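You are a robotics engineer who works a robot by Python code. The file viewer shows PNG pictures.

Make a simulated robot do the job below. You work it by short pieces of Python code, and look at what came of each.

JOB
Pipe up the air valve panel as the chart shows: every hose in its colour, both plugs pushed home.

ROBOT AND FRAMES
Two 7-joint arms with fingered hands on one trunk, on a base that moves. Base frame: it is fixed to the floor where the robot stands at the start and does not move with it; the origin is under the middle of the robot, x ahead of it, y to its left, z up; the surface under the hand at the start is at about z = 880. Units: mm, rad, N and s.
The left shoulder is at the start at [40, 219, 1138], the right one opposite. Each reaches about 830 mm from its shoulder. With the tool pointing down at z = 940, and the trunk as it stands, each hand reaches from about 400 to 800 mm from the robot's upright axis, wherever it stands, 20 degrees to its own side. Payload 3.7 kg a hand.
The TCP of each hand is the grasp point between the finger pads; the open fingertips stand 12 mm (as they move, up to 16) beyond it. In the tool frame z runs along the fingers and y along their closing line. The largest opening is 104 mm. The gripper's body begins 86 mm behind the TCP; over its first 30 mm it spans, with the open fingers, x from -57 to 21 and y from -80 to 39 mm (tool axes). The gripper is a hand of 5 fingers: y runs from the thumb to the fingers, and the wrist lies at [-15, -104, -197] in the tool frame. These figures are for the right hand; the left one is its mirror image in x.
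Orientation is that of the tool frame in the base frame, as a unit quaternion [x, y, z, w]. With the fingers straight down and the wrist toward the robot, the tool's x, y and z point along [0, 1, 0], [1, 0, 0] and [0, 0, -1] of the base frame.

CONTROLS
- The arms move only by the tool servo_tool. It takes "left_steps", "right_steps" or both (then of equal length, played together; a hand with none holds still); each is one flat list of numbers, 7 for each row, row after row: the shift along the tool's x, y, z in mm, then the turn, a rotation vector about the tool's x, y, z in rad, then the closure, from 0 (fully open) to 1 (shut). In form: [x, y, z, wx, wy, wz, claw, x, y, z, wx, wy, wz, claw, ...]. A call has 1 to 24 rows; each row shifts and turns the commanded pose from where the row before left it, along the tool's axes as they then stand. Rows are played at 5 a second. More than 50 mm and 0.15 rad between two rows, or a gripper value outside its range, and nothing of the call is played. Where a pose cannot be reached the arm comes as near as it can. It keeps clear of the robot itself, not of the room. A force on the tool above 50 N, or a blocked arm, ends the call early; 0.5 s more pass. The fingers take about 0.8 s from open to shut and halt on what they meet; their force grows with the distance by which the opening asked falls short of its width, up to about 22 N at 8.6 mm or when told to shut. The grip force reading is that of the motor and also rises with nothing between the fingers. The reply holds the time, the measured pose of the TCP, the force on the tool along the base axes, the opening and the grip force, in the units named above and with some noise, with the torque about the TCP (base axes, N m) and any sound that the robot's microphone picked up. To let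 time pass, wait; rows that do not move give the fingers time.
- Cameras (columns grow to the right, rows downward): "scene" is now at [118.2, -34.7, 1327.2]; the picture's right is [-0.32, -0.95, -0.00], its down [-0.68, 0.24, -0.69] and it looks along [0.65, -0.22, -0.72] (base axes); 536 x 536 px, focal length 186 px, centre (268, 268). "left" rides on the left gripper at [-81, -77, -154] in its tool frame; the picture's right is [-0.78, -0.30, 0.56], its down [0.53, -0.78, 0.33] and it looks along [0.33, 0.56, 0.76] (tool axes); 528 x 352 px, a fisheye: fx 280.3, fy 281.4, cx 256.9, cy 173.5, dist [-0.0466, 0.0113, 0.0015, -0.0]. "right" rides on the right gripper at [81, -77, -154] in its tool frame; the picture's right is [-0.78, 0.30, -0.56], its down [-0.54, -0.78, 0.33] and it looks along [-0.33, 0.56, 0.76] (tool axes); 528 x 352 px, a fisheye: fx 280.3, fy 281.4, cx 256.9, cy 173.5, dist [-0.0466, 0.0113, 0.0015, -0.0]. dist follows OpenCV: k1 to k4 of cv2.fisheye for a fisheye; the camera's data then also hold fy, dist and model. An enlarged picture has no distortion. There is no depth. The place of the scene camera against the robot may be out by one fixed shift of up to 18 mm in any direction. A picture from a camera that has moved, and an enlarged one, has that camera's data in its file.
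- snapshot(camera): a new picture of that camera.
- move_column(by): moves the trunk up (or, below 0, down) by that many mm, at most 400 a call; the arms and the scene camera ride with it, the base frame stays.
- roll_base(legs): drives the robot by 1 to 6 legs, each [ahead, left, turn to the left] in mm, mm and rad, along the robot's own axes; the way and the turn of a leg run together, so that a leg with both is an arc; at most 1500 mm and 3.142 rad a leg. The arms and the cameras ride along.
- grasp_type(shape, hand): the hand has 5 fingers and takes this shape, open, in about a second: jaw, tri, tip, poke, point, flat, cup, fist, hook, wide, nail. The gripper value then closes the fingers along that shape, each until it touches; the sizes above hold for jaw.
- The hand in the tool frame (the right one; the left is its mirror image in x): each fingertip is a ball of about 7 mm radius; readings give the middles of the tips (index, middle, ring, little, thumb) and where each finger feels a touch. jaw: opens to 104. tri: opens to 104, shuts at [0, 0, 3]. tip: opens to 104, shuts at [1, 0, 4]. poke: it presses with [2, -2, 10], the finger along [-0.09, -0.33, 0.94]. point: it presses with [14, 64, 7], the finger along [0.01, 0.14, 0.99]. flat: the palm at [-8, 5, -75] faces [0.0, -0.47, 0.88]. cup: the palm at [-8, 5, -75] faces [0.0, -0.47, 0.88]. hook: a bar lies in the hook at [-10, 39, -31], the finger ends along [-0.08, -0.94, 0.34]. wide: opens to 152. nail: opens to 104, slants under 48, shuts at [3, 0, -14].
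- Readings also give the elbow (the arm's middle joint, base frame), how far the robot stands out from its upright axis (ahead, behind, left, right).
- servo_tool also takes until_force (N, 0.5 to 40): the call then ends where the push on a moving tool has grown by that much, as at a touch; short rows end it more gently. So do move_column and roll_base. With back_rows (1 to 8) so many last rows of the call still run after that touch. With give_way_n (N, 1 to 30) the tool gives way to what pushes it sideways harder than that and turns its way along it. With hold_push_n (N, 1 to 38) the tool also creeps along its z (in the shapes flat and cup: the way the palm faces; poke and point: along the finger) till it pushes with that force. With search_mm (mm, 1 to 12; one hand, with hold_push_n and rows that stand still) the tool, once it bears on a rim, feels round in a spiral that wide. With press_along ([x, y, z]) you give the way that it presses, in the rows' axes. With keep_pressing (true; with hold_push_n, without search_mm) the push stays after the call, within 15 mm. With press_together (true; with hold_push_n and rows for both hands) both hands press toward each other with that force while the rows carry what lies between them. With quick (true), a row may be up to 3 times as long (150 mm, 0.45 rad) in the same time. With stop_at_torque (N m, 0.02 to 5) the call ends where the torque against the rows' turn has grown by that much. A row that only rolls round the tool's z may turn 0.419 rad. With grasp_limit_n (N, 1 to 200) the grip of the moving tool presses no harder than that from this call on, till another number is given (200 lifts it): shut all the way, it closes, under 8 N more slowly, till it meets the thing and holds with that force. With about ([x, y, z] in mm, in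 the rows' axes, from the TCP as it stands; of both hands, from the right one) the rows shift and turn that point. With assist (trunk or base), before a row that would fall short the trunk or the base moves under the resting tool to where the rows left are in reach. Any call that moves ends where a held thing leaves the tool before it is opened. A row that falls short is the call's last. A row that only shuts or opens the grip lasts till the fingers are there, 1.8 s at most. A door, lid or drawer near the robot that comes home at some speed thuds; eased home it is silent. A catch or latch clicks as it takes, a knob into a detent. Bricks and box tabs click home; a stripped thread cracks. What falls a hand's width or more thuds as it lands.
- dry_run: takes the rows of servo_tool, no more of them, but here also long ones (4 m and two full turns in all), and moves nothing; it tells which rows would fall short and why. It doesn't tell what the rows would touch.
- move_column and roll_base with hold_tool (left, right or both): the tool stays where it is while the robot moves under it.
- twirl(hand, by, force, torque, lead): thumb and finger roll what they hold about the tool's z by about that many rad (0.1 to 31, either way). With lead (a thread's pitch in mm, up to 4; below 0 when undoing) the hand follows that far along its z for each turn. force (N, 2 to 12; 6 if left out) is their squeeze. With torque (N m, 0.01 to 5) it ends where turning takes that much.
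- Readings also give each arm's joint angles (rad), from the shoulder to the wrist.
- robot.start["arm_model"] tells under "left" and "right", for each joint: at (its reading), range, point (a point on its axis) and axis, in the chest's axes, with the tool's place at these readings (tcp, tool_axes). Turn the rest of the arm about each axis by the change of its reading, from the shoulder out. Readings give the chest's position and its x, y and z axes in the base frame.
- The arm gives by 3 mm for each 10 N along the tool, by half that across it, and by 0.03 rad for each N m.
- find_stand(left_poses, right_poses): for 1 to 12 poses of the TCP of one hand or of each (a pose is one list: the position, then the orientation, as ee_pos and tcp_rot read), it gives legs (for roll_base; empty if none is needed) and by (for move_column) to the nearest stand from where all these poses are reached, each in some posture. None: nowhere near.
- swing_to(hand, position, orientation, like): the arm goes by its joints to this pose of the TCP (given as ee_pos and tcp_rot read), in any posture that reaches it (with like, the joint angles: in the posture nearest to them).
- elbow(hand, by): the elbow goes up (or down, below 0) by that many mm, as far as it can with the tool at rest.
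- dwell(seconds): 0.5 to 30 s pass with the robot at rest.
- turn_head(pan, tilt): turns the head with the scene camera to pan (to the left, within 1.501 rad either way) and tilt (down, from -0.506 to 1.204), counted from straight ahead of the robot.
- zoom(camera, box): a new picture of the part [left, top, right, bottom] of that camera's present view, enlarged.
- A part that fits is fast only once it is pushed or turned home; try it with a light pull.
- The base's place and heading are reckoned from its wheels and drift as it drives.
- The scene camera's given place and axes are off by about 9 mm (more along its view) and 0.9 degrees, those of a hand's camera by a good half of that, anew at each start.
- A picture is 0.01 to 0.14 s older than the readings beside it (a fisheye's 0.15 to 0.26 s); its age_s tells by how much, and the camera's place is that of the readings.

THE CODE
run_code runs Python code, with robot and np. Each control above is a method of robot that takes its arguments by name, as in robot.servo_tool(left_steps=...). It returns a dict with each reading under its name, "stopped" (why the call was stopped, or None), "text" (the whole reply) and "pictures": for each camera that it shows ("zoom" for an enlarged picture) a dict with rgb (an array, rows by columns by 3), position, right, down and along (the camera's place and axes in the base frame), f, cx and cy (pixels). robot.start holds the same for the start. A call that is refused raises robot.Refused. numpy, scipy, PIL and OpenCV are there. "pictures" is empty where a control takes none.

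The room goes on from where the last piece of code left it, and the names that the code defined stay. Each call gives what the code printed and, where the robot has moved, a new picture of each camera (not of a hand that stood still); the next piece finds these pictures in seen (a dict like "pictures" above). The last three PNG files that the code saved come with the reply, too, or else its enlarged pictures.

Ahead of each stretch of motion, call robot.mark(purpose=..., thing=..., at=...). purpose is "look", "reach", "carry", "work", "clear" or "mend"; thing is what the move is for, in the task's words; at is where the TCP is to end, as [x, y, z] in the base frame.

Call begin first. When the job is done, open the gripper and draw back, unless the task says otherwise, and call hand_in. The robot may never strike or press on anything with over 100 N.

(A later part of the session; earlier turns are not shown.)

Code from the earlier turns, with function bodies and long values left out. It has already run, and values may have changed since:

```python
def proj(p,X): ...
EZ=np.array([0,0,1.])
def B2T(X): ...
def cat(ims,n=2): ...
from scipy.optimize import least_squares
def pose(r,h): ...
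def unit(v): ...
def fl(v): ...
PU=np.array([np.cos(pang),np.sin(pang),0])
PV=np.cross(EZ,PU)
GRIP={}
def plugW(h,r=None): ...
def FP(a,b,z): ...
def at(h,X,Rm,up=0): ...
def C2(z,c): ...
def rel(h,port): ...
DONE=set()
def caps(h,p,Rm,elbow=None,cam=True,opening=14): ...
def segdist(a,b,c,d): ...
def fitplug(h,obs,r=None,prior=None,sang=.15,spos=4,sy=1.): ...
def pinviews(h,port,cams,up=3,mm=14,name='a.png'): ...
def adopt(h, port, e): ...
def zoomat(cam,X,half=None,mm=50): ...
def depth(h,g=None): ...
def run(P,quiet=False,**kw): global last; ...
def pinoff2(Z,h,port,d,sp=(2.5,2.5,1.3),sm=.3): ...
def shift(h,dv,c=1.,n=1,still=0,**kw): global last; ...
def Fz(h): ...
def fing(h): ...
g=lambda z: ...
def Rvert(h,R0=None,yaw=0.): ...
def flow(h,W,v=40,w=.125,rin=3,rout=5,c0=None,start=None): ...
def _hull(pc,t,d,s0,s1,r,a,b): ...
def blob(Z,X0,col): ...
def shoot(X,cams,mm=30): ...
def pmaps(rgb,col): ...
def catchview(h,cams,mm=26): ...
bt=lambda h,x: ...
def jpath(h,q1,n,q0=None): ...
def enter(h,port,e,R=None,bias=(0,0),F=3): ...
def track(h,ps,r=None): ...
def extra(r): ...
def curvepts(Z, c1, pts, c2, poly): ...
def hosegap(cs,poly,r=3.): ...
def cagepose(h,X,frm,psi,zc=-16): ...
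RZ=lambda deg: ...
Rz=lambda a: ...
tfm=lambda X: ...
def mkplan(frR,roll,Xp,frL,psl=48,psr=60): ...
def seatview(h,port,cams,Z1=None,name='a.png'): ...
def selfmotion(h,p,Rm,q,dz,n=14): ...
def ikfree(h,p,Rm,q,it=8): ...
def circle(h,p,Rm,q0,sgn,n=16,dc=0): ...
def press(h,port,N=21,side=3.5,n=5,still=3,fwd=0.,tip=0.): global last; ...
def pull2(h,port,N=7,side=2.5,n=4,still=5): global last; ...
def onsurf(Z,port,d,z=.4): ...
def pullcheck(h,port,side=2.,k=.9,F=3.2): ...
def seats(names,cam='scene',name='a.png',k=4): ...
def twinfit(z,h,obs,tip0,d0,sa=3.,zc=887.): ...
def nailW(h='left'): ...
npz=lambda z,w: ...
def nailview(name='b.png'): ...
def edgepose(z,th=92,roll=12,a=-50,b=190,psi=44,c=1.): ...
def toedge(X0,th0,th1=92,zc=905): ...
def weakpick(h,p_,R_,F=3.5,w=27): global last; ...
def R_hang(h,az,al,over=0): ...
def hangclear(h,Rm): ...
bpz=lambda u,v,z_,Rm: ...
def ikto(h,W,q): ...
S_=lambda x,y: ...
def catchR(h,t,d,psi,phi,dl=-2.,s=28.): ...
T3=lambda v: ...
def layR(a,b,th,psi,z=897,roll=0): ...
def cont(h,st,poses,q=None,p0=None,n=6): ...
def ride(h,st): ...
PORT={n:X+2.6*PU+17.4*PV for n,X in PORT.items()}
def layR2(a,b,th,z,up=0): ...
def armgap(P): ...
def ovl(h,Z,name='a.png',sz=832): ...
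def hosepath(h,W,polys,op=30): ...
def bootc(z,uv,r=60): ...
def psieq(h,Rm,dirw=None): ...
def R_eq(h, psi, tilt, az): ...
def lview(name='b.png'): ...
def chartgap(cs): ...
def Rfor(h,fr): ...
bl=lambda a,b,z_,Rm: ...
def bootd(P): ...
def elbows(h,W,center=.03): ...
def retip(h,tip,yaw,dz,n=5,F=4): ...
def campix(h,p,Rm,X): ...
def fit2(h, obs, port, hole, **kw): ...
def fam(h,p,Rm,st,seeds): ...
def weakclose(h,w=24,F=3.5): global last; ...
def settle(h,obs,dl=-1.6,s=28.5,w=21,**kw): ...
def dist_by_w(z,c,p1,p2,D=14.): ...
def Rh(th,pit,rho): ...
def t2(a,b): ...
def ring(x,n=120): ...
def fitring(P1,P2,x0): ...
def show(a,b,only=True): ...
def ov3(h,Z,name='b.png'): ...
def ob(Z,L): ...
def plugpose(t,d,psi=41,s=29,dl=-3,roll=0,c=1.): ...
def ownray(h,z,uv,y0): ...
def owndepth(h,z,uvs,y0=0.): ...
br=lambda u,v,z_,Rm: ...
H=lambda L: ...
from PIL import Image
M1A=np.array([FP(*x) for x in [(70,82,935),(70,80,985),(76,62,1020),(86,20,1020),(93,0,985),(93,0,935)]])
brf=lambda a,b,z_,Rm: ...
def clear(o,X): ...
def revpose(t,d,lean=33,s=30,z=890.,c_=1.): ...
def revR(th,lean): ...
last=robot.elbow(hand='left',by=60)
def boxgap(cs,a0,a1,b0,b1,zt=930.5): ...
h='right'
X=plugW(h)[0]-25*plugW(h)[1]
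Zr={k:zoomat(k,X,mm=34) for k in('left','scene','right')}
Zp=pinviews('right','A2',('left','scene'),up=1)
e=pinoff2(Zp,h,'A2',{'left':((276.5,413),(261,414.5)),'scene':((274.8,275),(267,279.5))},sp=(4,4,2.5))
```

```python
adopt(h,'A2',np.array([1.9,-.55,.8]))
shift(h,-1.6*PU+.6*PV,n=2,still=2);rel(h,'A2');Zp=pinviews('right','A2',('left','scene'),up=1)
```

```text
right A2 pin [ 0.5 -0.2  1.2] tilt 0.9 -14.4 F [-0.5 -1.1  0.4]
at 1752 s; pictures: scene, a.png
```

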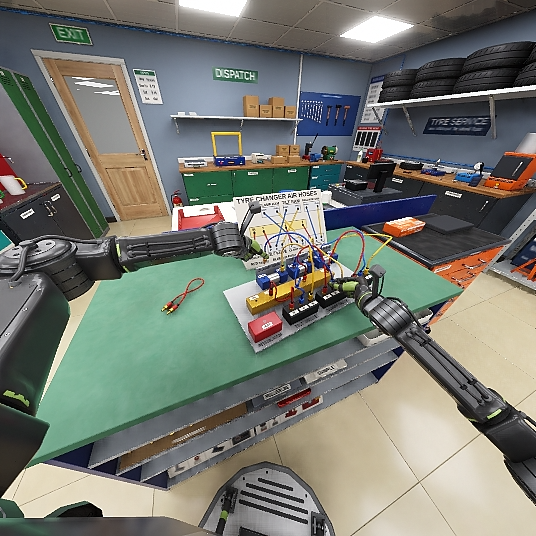

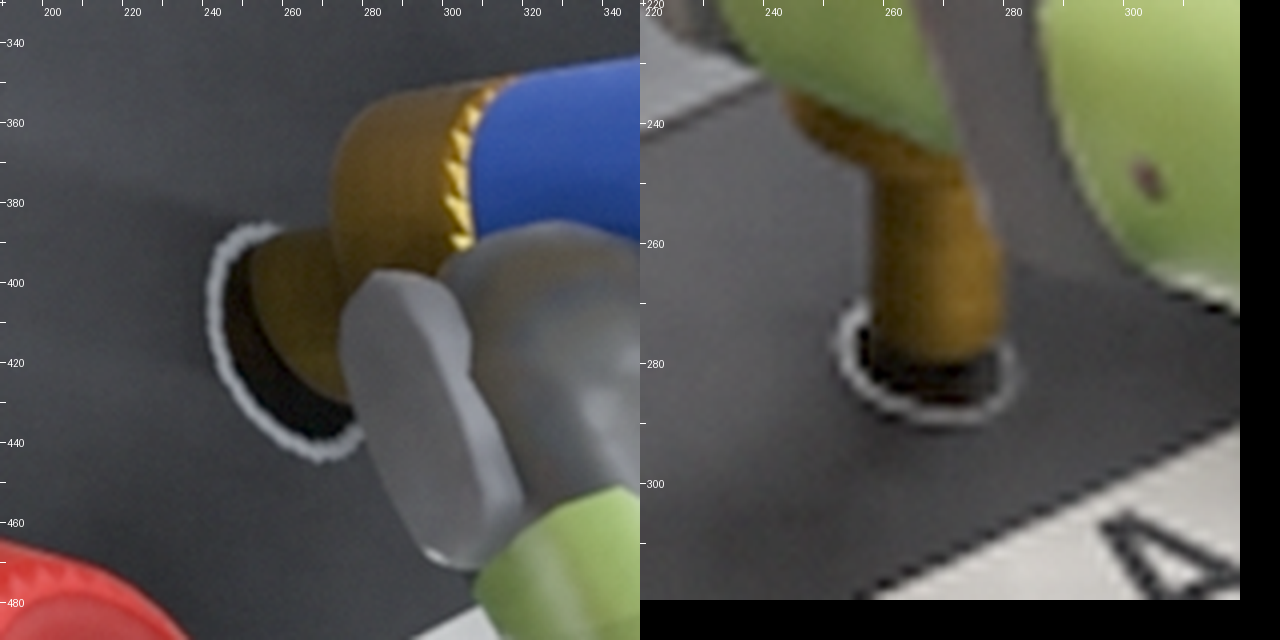

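```python
adopt(h,'A2',np.array([.86,.4,.7]))
robot.mark(purpose='work',thing='blue plug into clamp valve A',at=fl(pose(last,h)[0]-15*EZ))
shift(h,-.6*PU-.1*PV,n=1,still=0);shift(h,-3.2*EZ,n=3,still=2);rel(h,'A2');fing(h);Zp=pinviews('right','A2',('left','scene'),up=0)
```

```text
right A2 pin [ 1.8  0.9 -2.9] tilt 1.0 -14.3 F [ 1.  -0.5  2.6]
  right tips [0.9, 9.6, 3.8]  [0.9, -12.8, 2.2] touch [[1.4, 5.8, 3.5], None, None, None, [0.9, -8.0, 2.6]] w 7.6 ff 21.2 F [1.0, -0.6, 2.6]
at 1754 s; pictures: scene, right, a.png
```

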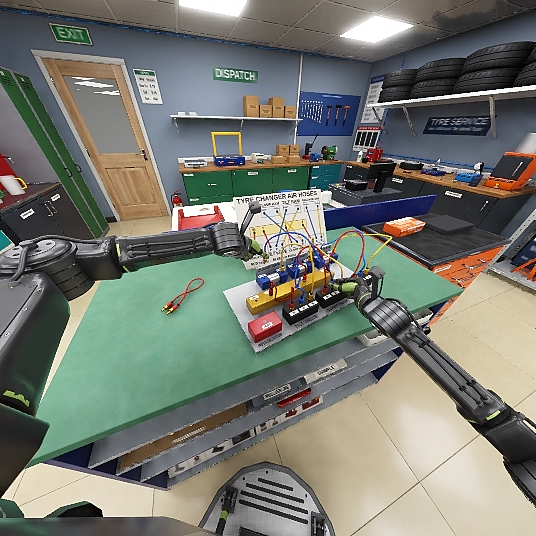

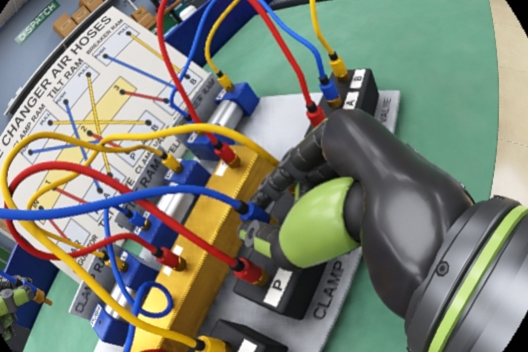

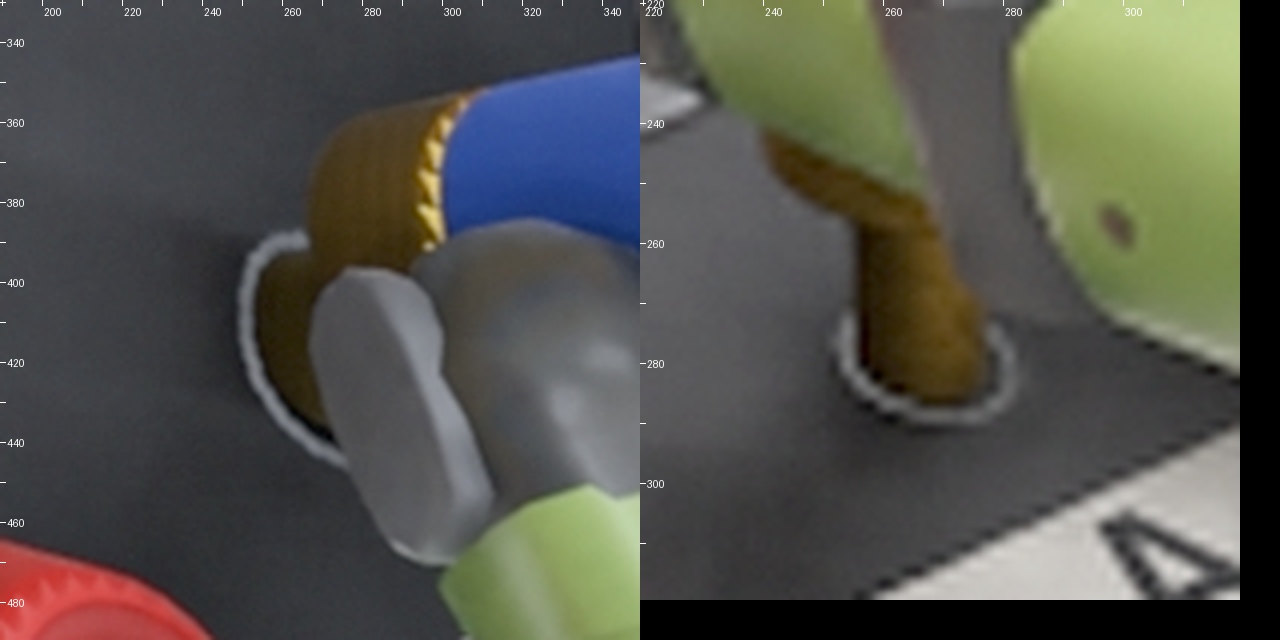

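```python
shift(h,-4.5*PV-.5*PU-.5*EZ,n=4,still=2);rel(h,'A2');fing(h);Zp=pinviews('right','A2',('left','scene'),up=0)
X=PORT['A2']+22*EZ;Zr={k:zoomat(k,X,mm=34) for k in('left','scene','right')};ov3(h,Zr,'b.png')
```

```text
right A2 pin [ 1.  -3.4 -3.4] tilt 1.1 -14.2 F [2.4 2.  3.2]
  right tips [0.9, 9.6, 3.8]  [0.1, -12.9, 2.4] touch [[1.1, 5.8, 3.3], None, None, None, [0.9, -7.9, 2.6]] w 7.5 ff 22.1 F [2.5, 1.9, 3.2]
at 1755 s; pictures: scene, right, a.png, b.png
```

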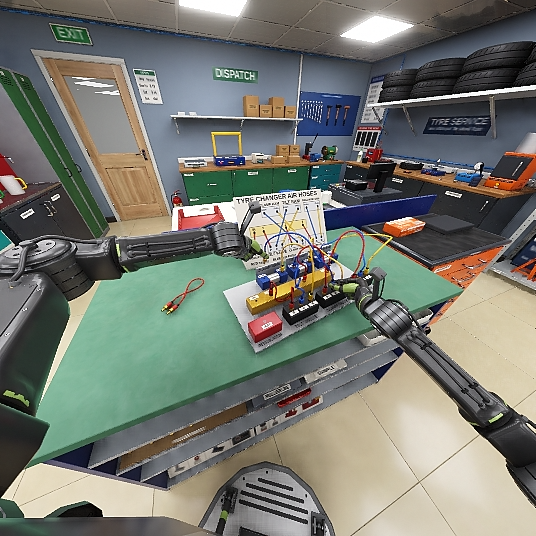

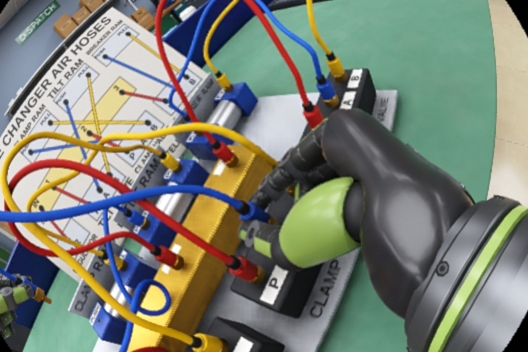

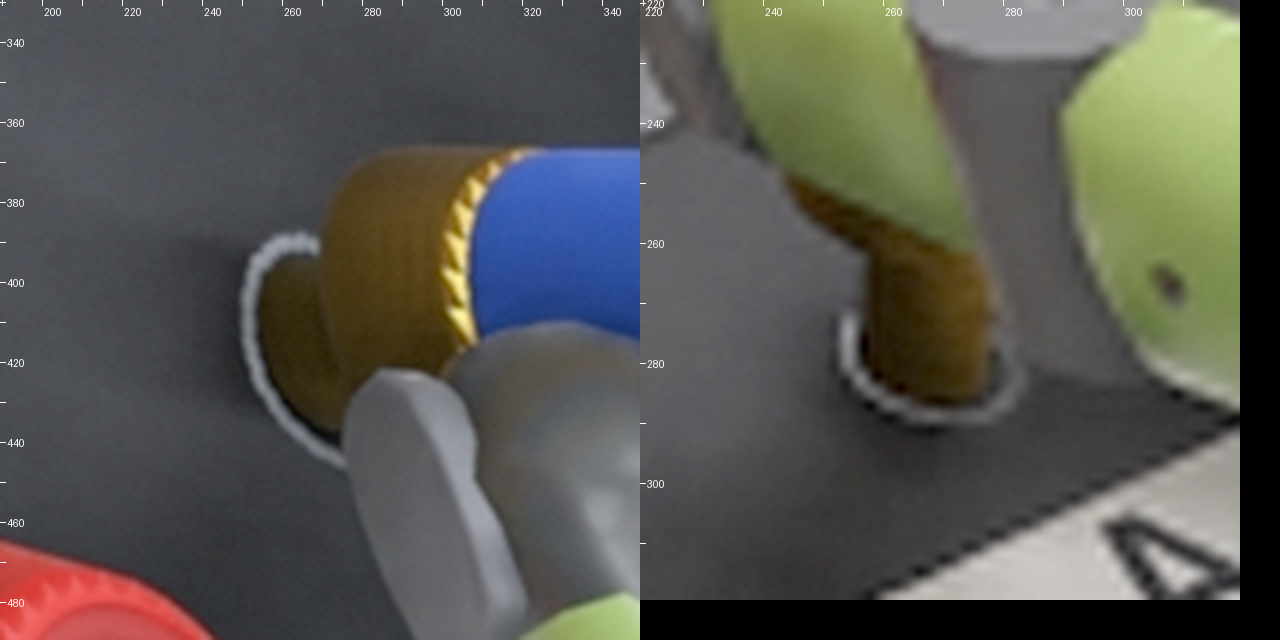

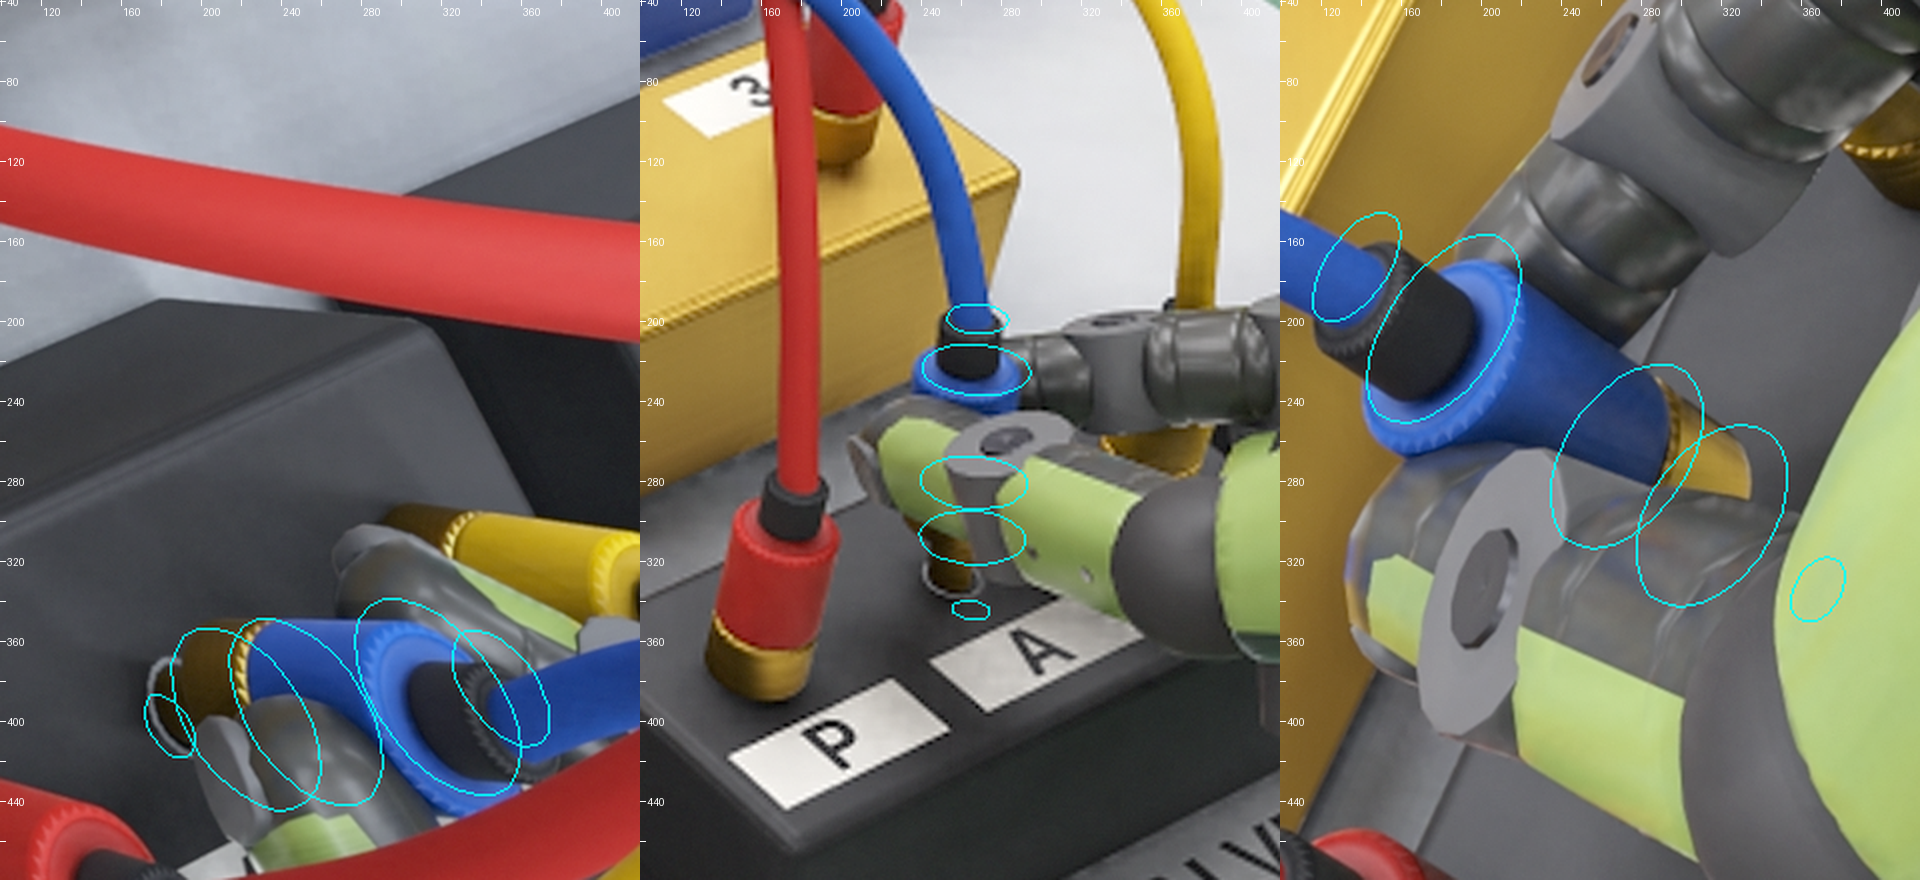

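```python
def lean(Z,port,obs):
    # obs: cam -> (boot top pixel, hole pixel)
    def res(x):
        o=[]
        for k,(b,hh) in obs.items():
            pc=C2(Z[k],k);o+=list((proj(pc,PORT[port]+x[0]*PU+x[1]*PV+x[2]*EZ)-proj(pc,PORT[port])-(np.array(b)-np.array(hh)))*((PORT[port]-pc['position'])@pc['along'])/pc['f']/.3)
        return np.r_[o,(x[2]-43)/2]
    so=least_squares(res,np.array([0,0,43.]));print('boot top at',so.x,so.fun);return so.x
bt=lean(Zr,'A2',{'left':((351,399),(187,392)),'scene':((264.5,204),(257,328.5))})
```

```text
boot top at [-2.1  7.1 42.3] [-1.8  0.8  1.6 -1.7 -0.3]
at 1755 s; pictures: none, as the robot has not moved
```

```python
shift(h,-4.2*PV+1.*PU-.6*EZ,n=4,still=2);rel(h,'A2');fing(h)
X=PORT['A2']+22*EZ;Zr={k:zoomat(k,X,mm=34) for k in('left','scene','right')};ov3(h,Zr,'b.png')
```

```text
right A2 pin [ 2.5 -6.8 -3.6] tilt 0.9 -14.1 F [0.8 4.1 1.2]
  right tips [0.9, 9.6, 3.8]  [0.1, -12.9, 2.4] touch [[0.6, 5.7, 4.2], None, None, None, [0.6, -7.5, 2.7]] w 7.5 ff 21.8 F [1.0, 4.0, 1.2]
at 1757 s; pictures: scene, right, b.png
```

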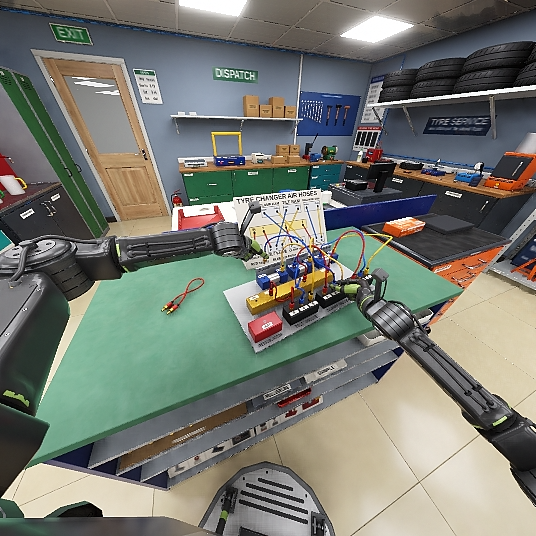

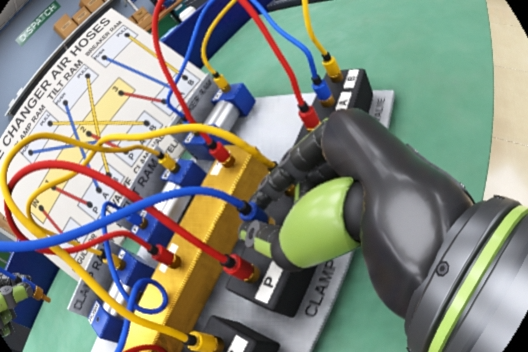

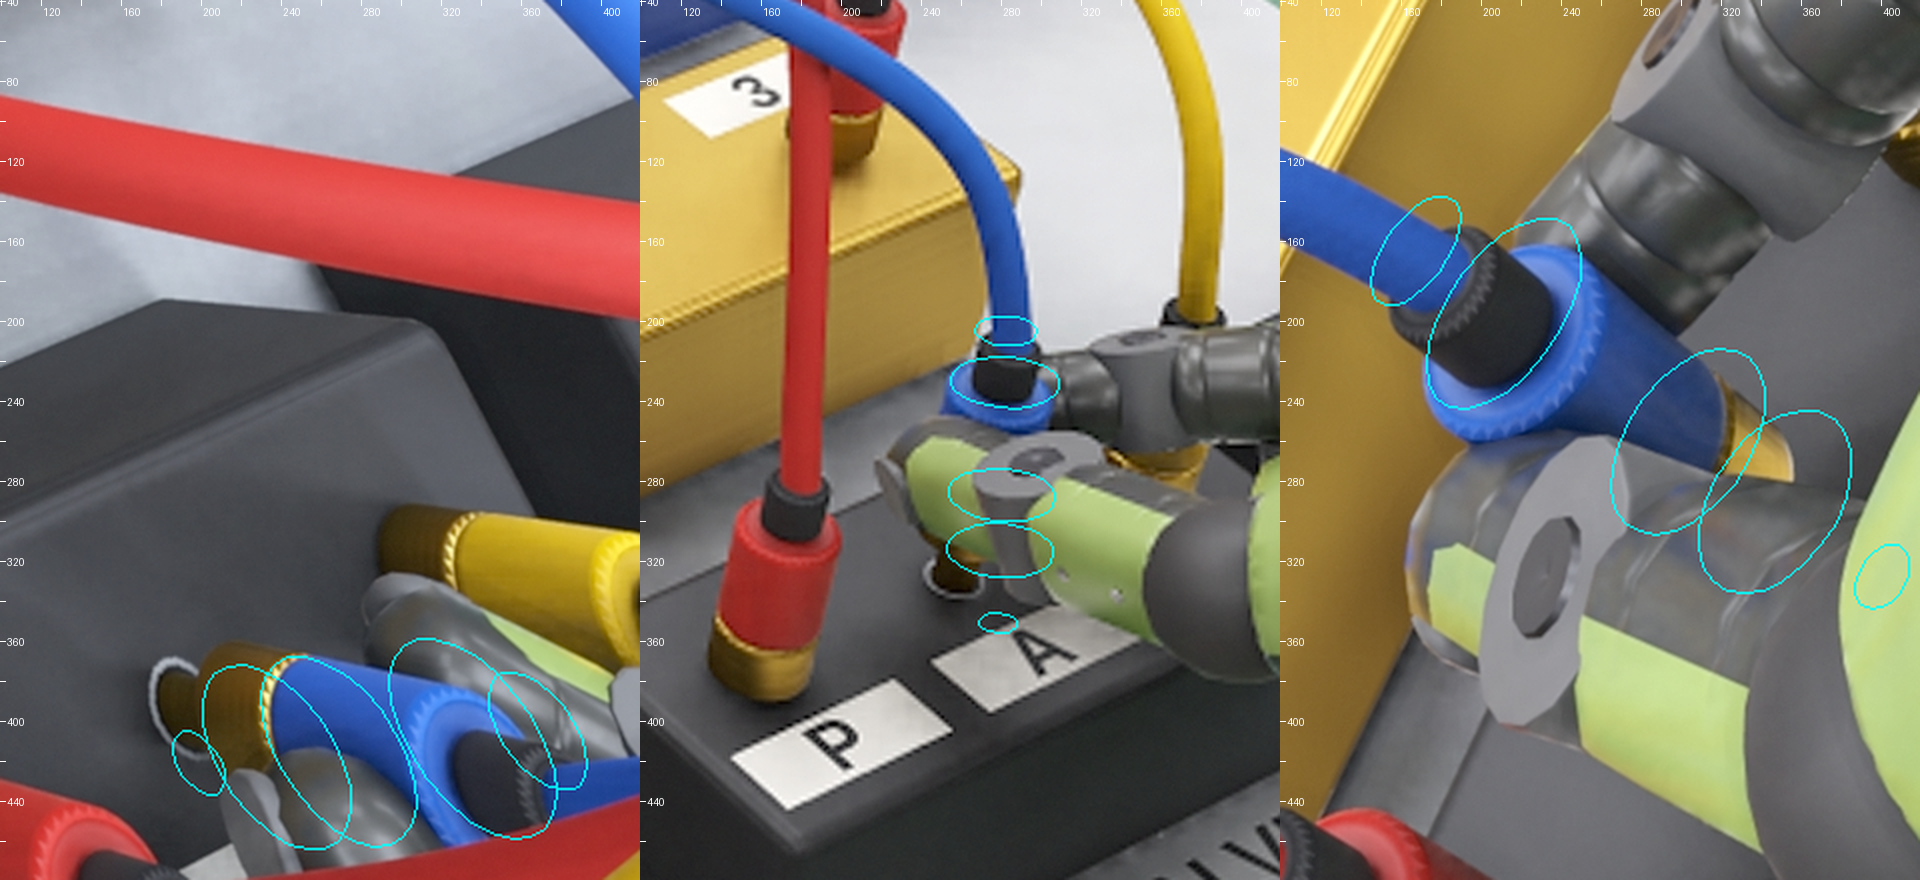

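```python
bt=lean(Zr,'A2',{'left':((380,440),(187,392)),'scene':((283,215),(257,328.5))})
pp,RR=pose(last,h);bw=PORT['A2']+bt[0]*PU+bt[1]*PV+bt[2]*EZ;dw=unit(PORT['A2']-bw);GRIP[h]=(RR.T@(bw+47*dw-pp),RR.T@dw);depth(h);rel(h,'A2');owndepth(h,Zr['right'],[(181,181),(216,210)],y0=-1.7)
print(np.degrees(np.arctan2(-GRIP[h][1][0],GRIP[h][1][2])))
```

```text
boot top at [-1.3  1.1 42.9] [-2.5  1.1  2.2 -2.4 -0.1]
   right depth offset -0.7 (+ is outward), grip 31.0 from tip, y -3.8
   right A2 pin [ 0.1 -0.1 -4.1] tilt 1.7 -1.4 F [0.8 4.1 1.2]
[2.9, 1.7] [array([12. , -1.7,  2.2]), array([ 5.1, -1.7,  3.8])]
67.70306379564617
at 1757 s; pictures: none, as the robot has not moved
```

```python
robot.mark(purpose='work',thing='blue plug into clamp valve A',at=fl(pose(last,h)[0]-11*EZ))
ok=press('right','A2',side=2.5,tip=1.5,fwd=0.);print(ok);seatview('right','A2',('left','scene','right'))
```

```text
>> ['heard: snap']
   right A2 pin [ -0.8  -2.  -16. ] tilt 2.2 -1.5 F [ 5.4  3.  18.9]
  right tips [1.8, 10.2, 4.0]  [3.9, -13.1, 1.8] touch [[0.4, 5.9, 4.2], None, None, None, [4.1, -7.5, 2.5]] w 7.3 ff 22.0 F [5.6, 2.7, 18.9]
True
at 1759 s; pictures: scene, right, a.png
```

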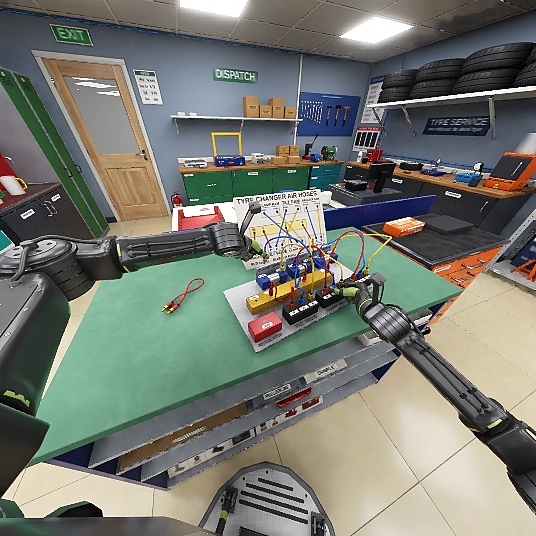

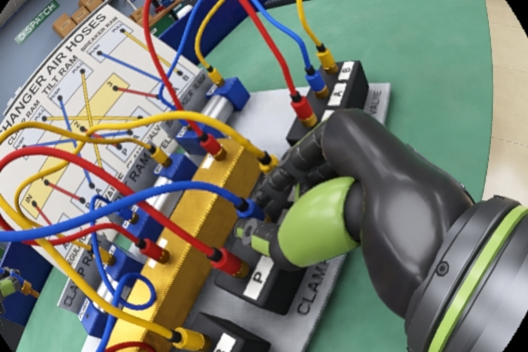

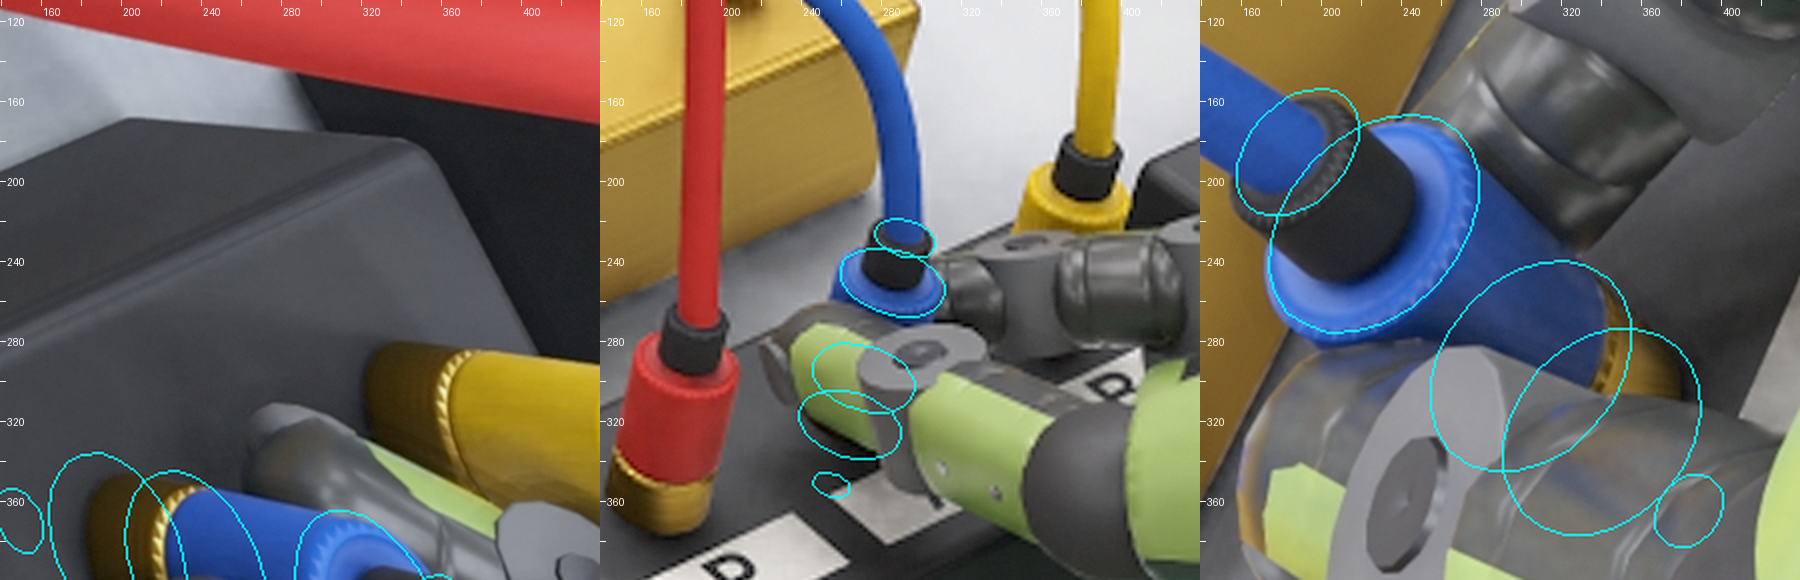

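```python
pullcheck('right','A2',side=1.3,k=.68)
X=plugW('left')[0]-25*plugW('left')[1];Zl={k:zoomat(k,X,mm=34) for k in('scene','right','left')};ov3('left',Zl,'b.png')
z=zoomat('scene',FP(180,70,1020),mm=170);z2=zoomat('right',PORT['PUSH1']+30*EZ,mm=80);cat([Image.fromarray(g(x)['rgb']).resize((900,900),Image.LANCZOS) for x in(z,z2)],2).save('a.png');fing('left')
```

```text
pull F 4.3 rise 0.3
  pull F -0.3 rise -0.0
   right A2 pin [  0.2  -1.  -16.1] tilt 1.9 -3.1 F [ 3.7  3.9 -0.1]
  right tips [1.7, 10.2, 4.1]  [1.5, -11.9, 2.2] touch [[0.9, 6.3, 4.7], None, None, None, [1.6, -7.8, 2.3]] w 7.1 ff 22.3 F [3.9, 3.7, -0.1]
  left tips [-0.8, 11.7, 3.9]  [-1.1, -10.3, 2.4] touch [[-0.6, 6.4, 4.4], None, None, None, [-0.9, -6.4, 3.6]] w 7.8 ff 21.4 F [-0.2, -0.6, -0.5]
at 1761 s; pictures: scene, b.png, a.png
```

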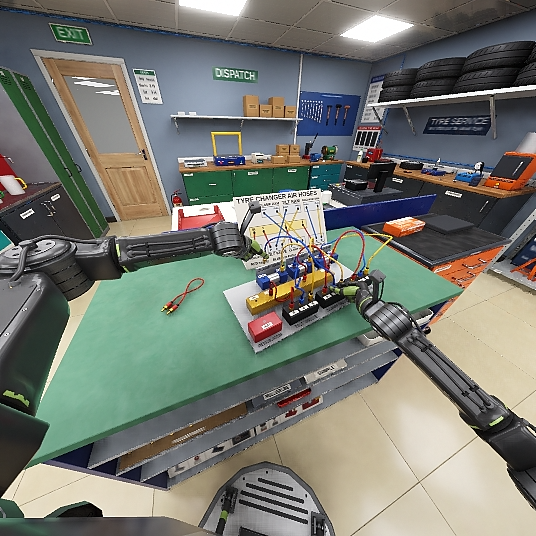

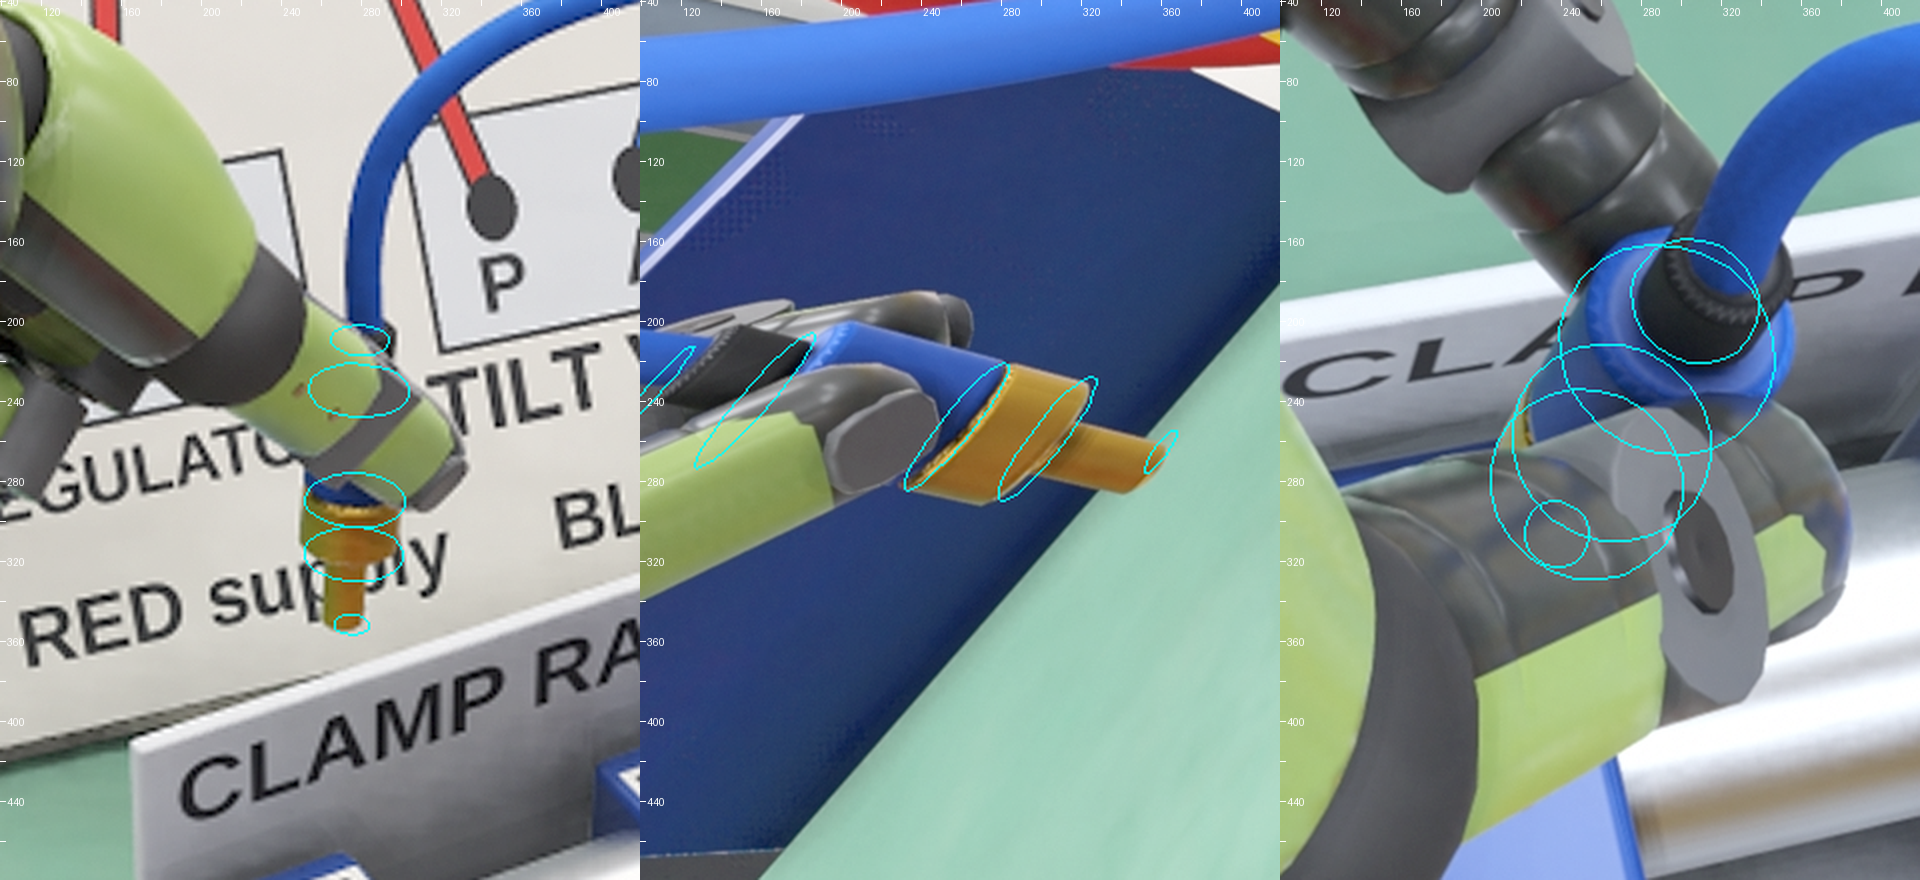

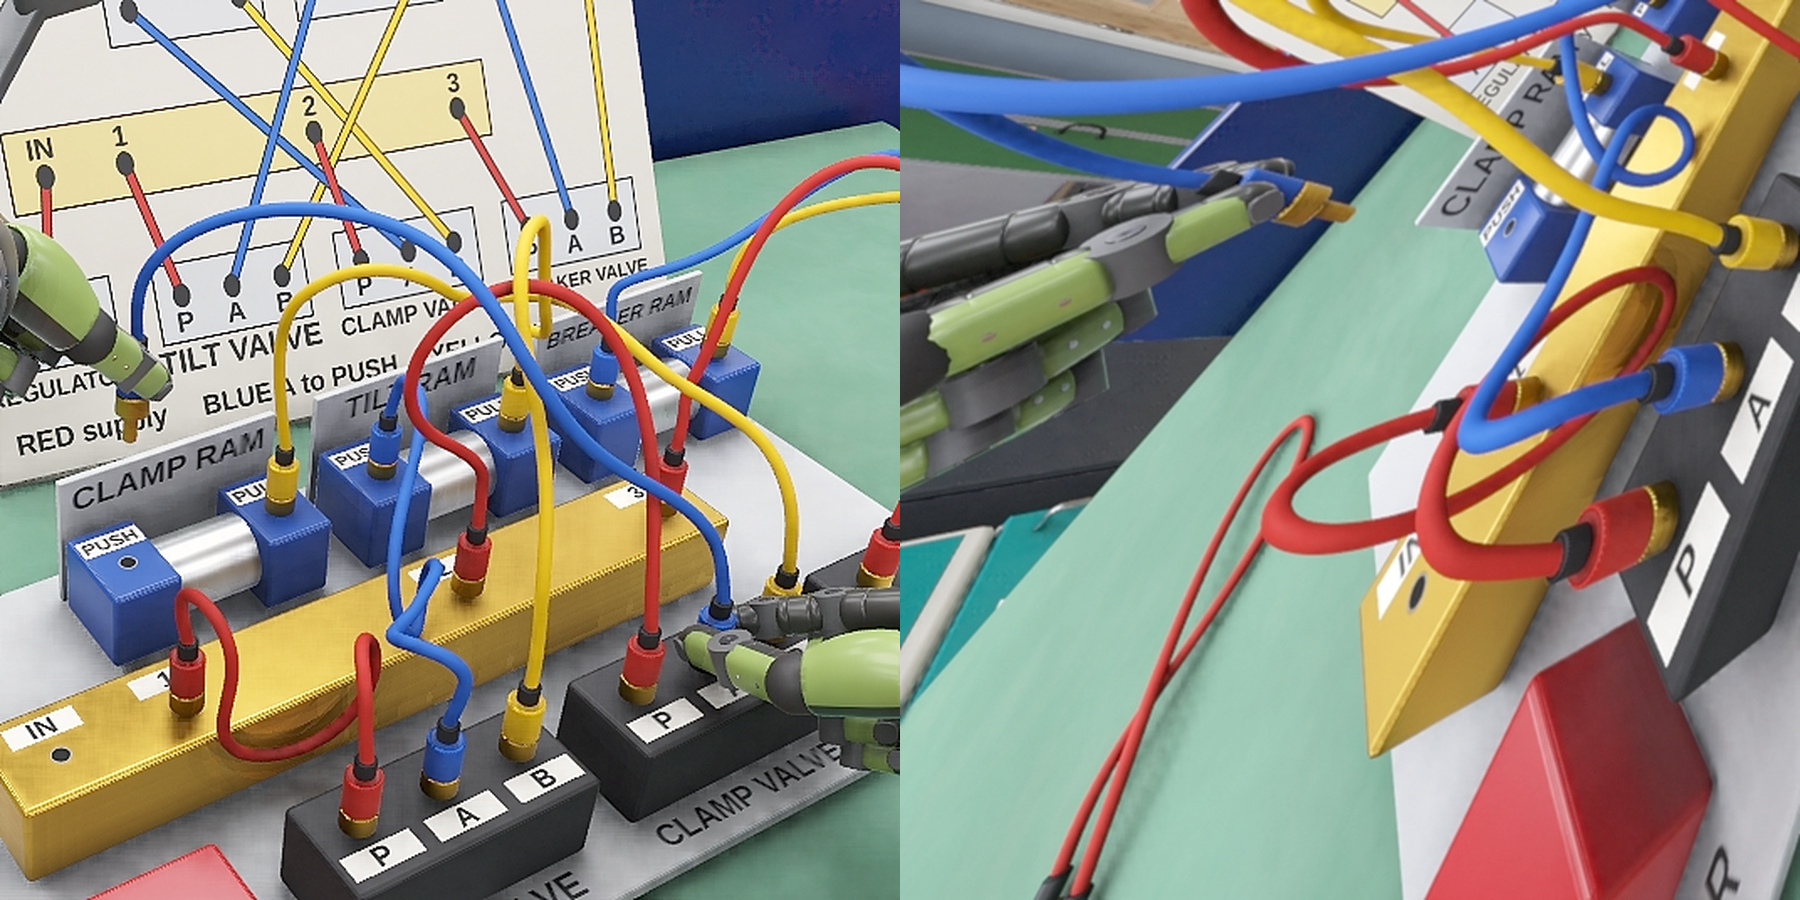

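```python
h='right';z0=pose(last,h)[0][2];shift(h,2.2*EZ+1.5*unit(np.array([3.9,3.7,0])),n=2,still=2);print(Fz(h),pose(last,h)[0][2]-z0);rel(h,'A2');fing(h)
fitplug('left',[(Zl['scene'],'scene',0,(271.5,351)),(Zl['scene'],'scene',47,(281,208)),(Zl['right'],'right',0,(353,273)),(Zl['right'],'right',22.5,(261,254)),(Zl['left'],'left',47,(324,172)),(Zl['left'],'left',40,(305,205))],sy=1.,spos=3,sang=.15);depth('left');rel('left','PUSH1')
```

```text
-4.3 1.742482865499369
   right A2 pin [ -0.1   0.4 -14.3] tilt 1.7 -3.2 F [ 0.6  1.2 -6.9]
  right tips [1.7, 10.2, 4.1]  [1.5, -11.9, 2.2] touch [[1.1, 4.5, 3.9], None, None, None, [2.0, -8.5, 1.3]] w 7.2 ff 21.9 F [0.7, 1.2, -6.9]
left tip [26.   3.8 23.4] centre [2.5 0.8 5. ] y0 0.3 psi 51.9 side 5.8 res/sigma [-1.   2.2  1.5 -0.7  1.2 -0.7 -4.2 -1.8 -0.4  0.6 -0.1 -0.5]
   left depth offset -1.0 (+ is outward), grip 33.2 from tip, y 0.4
   left PUSH1 pin [ 0.1 -0.  64.5] tilt -6.5 -2.0 F [-0.5 -0.2  0.2]
at 1762 s; pictures: scene
```

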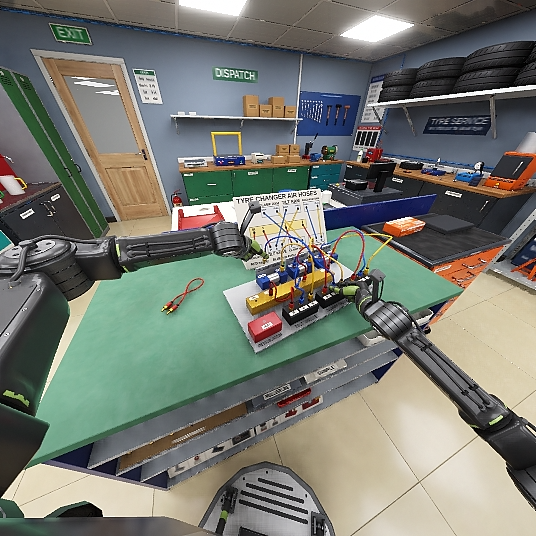

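```python
DONE.add('A2');shift('right',-3.6*EZ,n=1,still=0);print(Fz('right'))
h='left';RLf=Rvert(h,yaw=4);W=flow(h,[at(h,PORT['PUSH1']+1*PU,RLf,7)],v=12,rin=1,rout=4);track(h,W)
pH=at(h,PORT['PUSH1'],RLf,-14);cs=caps(h,*pH[:2]);print([round(segdist(a,b,FP(60,199,958),FP(200,199,958))-r) for a,b,r in cs],round(hosegap(cs,M1A)))
robot.mark(purpose='carry',thing='blue plug for clamp ram PUSH',at=fl(W[-1][0]))
run({h:W});fing('left');fing('right');rel('left','PUSH1');print(B2T(np.array(last['left_elbow'])))
Zp=pinviews('left','PUSH1',('scene','right'),up=6)
X=plugW('left')[0]-25*plugW('left')[1];Zl={k:zoomat(k,X,mm=34) for k in('scene','right','left')};ov3('left',Zl,'b.png')
z=zoomat('scene',FP(180,70,1020),mm=170);Image.fromarray(z['rgb']).resize((900,900),Image.LANCZOS).save('c.png')
```

```text
-2.6
  track left end [ 1.31  0.74 -1.5   1.76  0.43 -1.03  2.48] min margin 0.51 maxerr 0.0 elbow over table z 1116
[35, 44, 55, 7, 5, 14, 11, 21, 40, 10, 20, 40, 63, 59, 120, 184, 193] 34
   left err [-1.4  0.6  1.1] rot 0.001
  left tips [-0.8, 11.5, 3.2]  [0.2, -11.0, 3.0] touch [[-1.1, 7.0, 3.5], None, None, None, [0.4, -6.2, 2.5]] w 8.7 ff 22.0 F [0.5, 0.5, 0.0]
  right tips [1.7, 10.2, 4.1]  [3.3, -12.7, 2.0] touch [[0.6, 6.2, 3.8], None, None, None, [3.7, -8.1, 2.6]] w 7.0 ff 22.0 F [3.0, 1.5, 0.4]
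   left PUSH1 pin [-0.5  0.6  8.1] tilt -0.1 0.0 F [0.5 0.5 0. ]
[ 134.6  139.7 1140.1]
at 1766 s; pictures: scene, left, a.png, b.png, c.png
```

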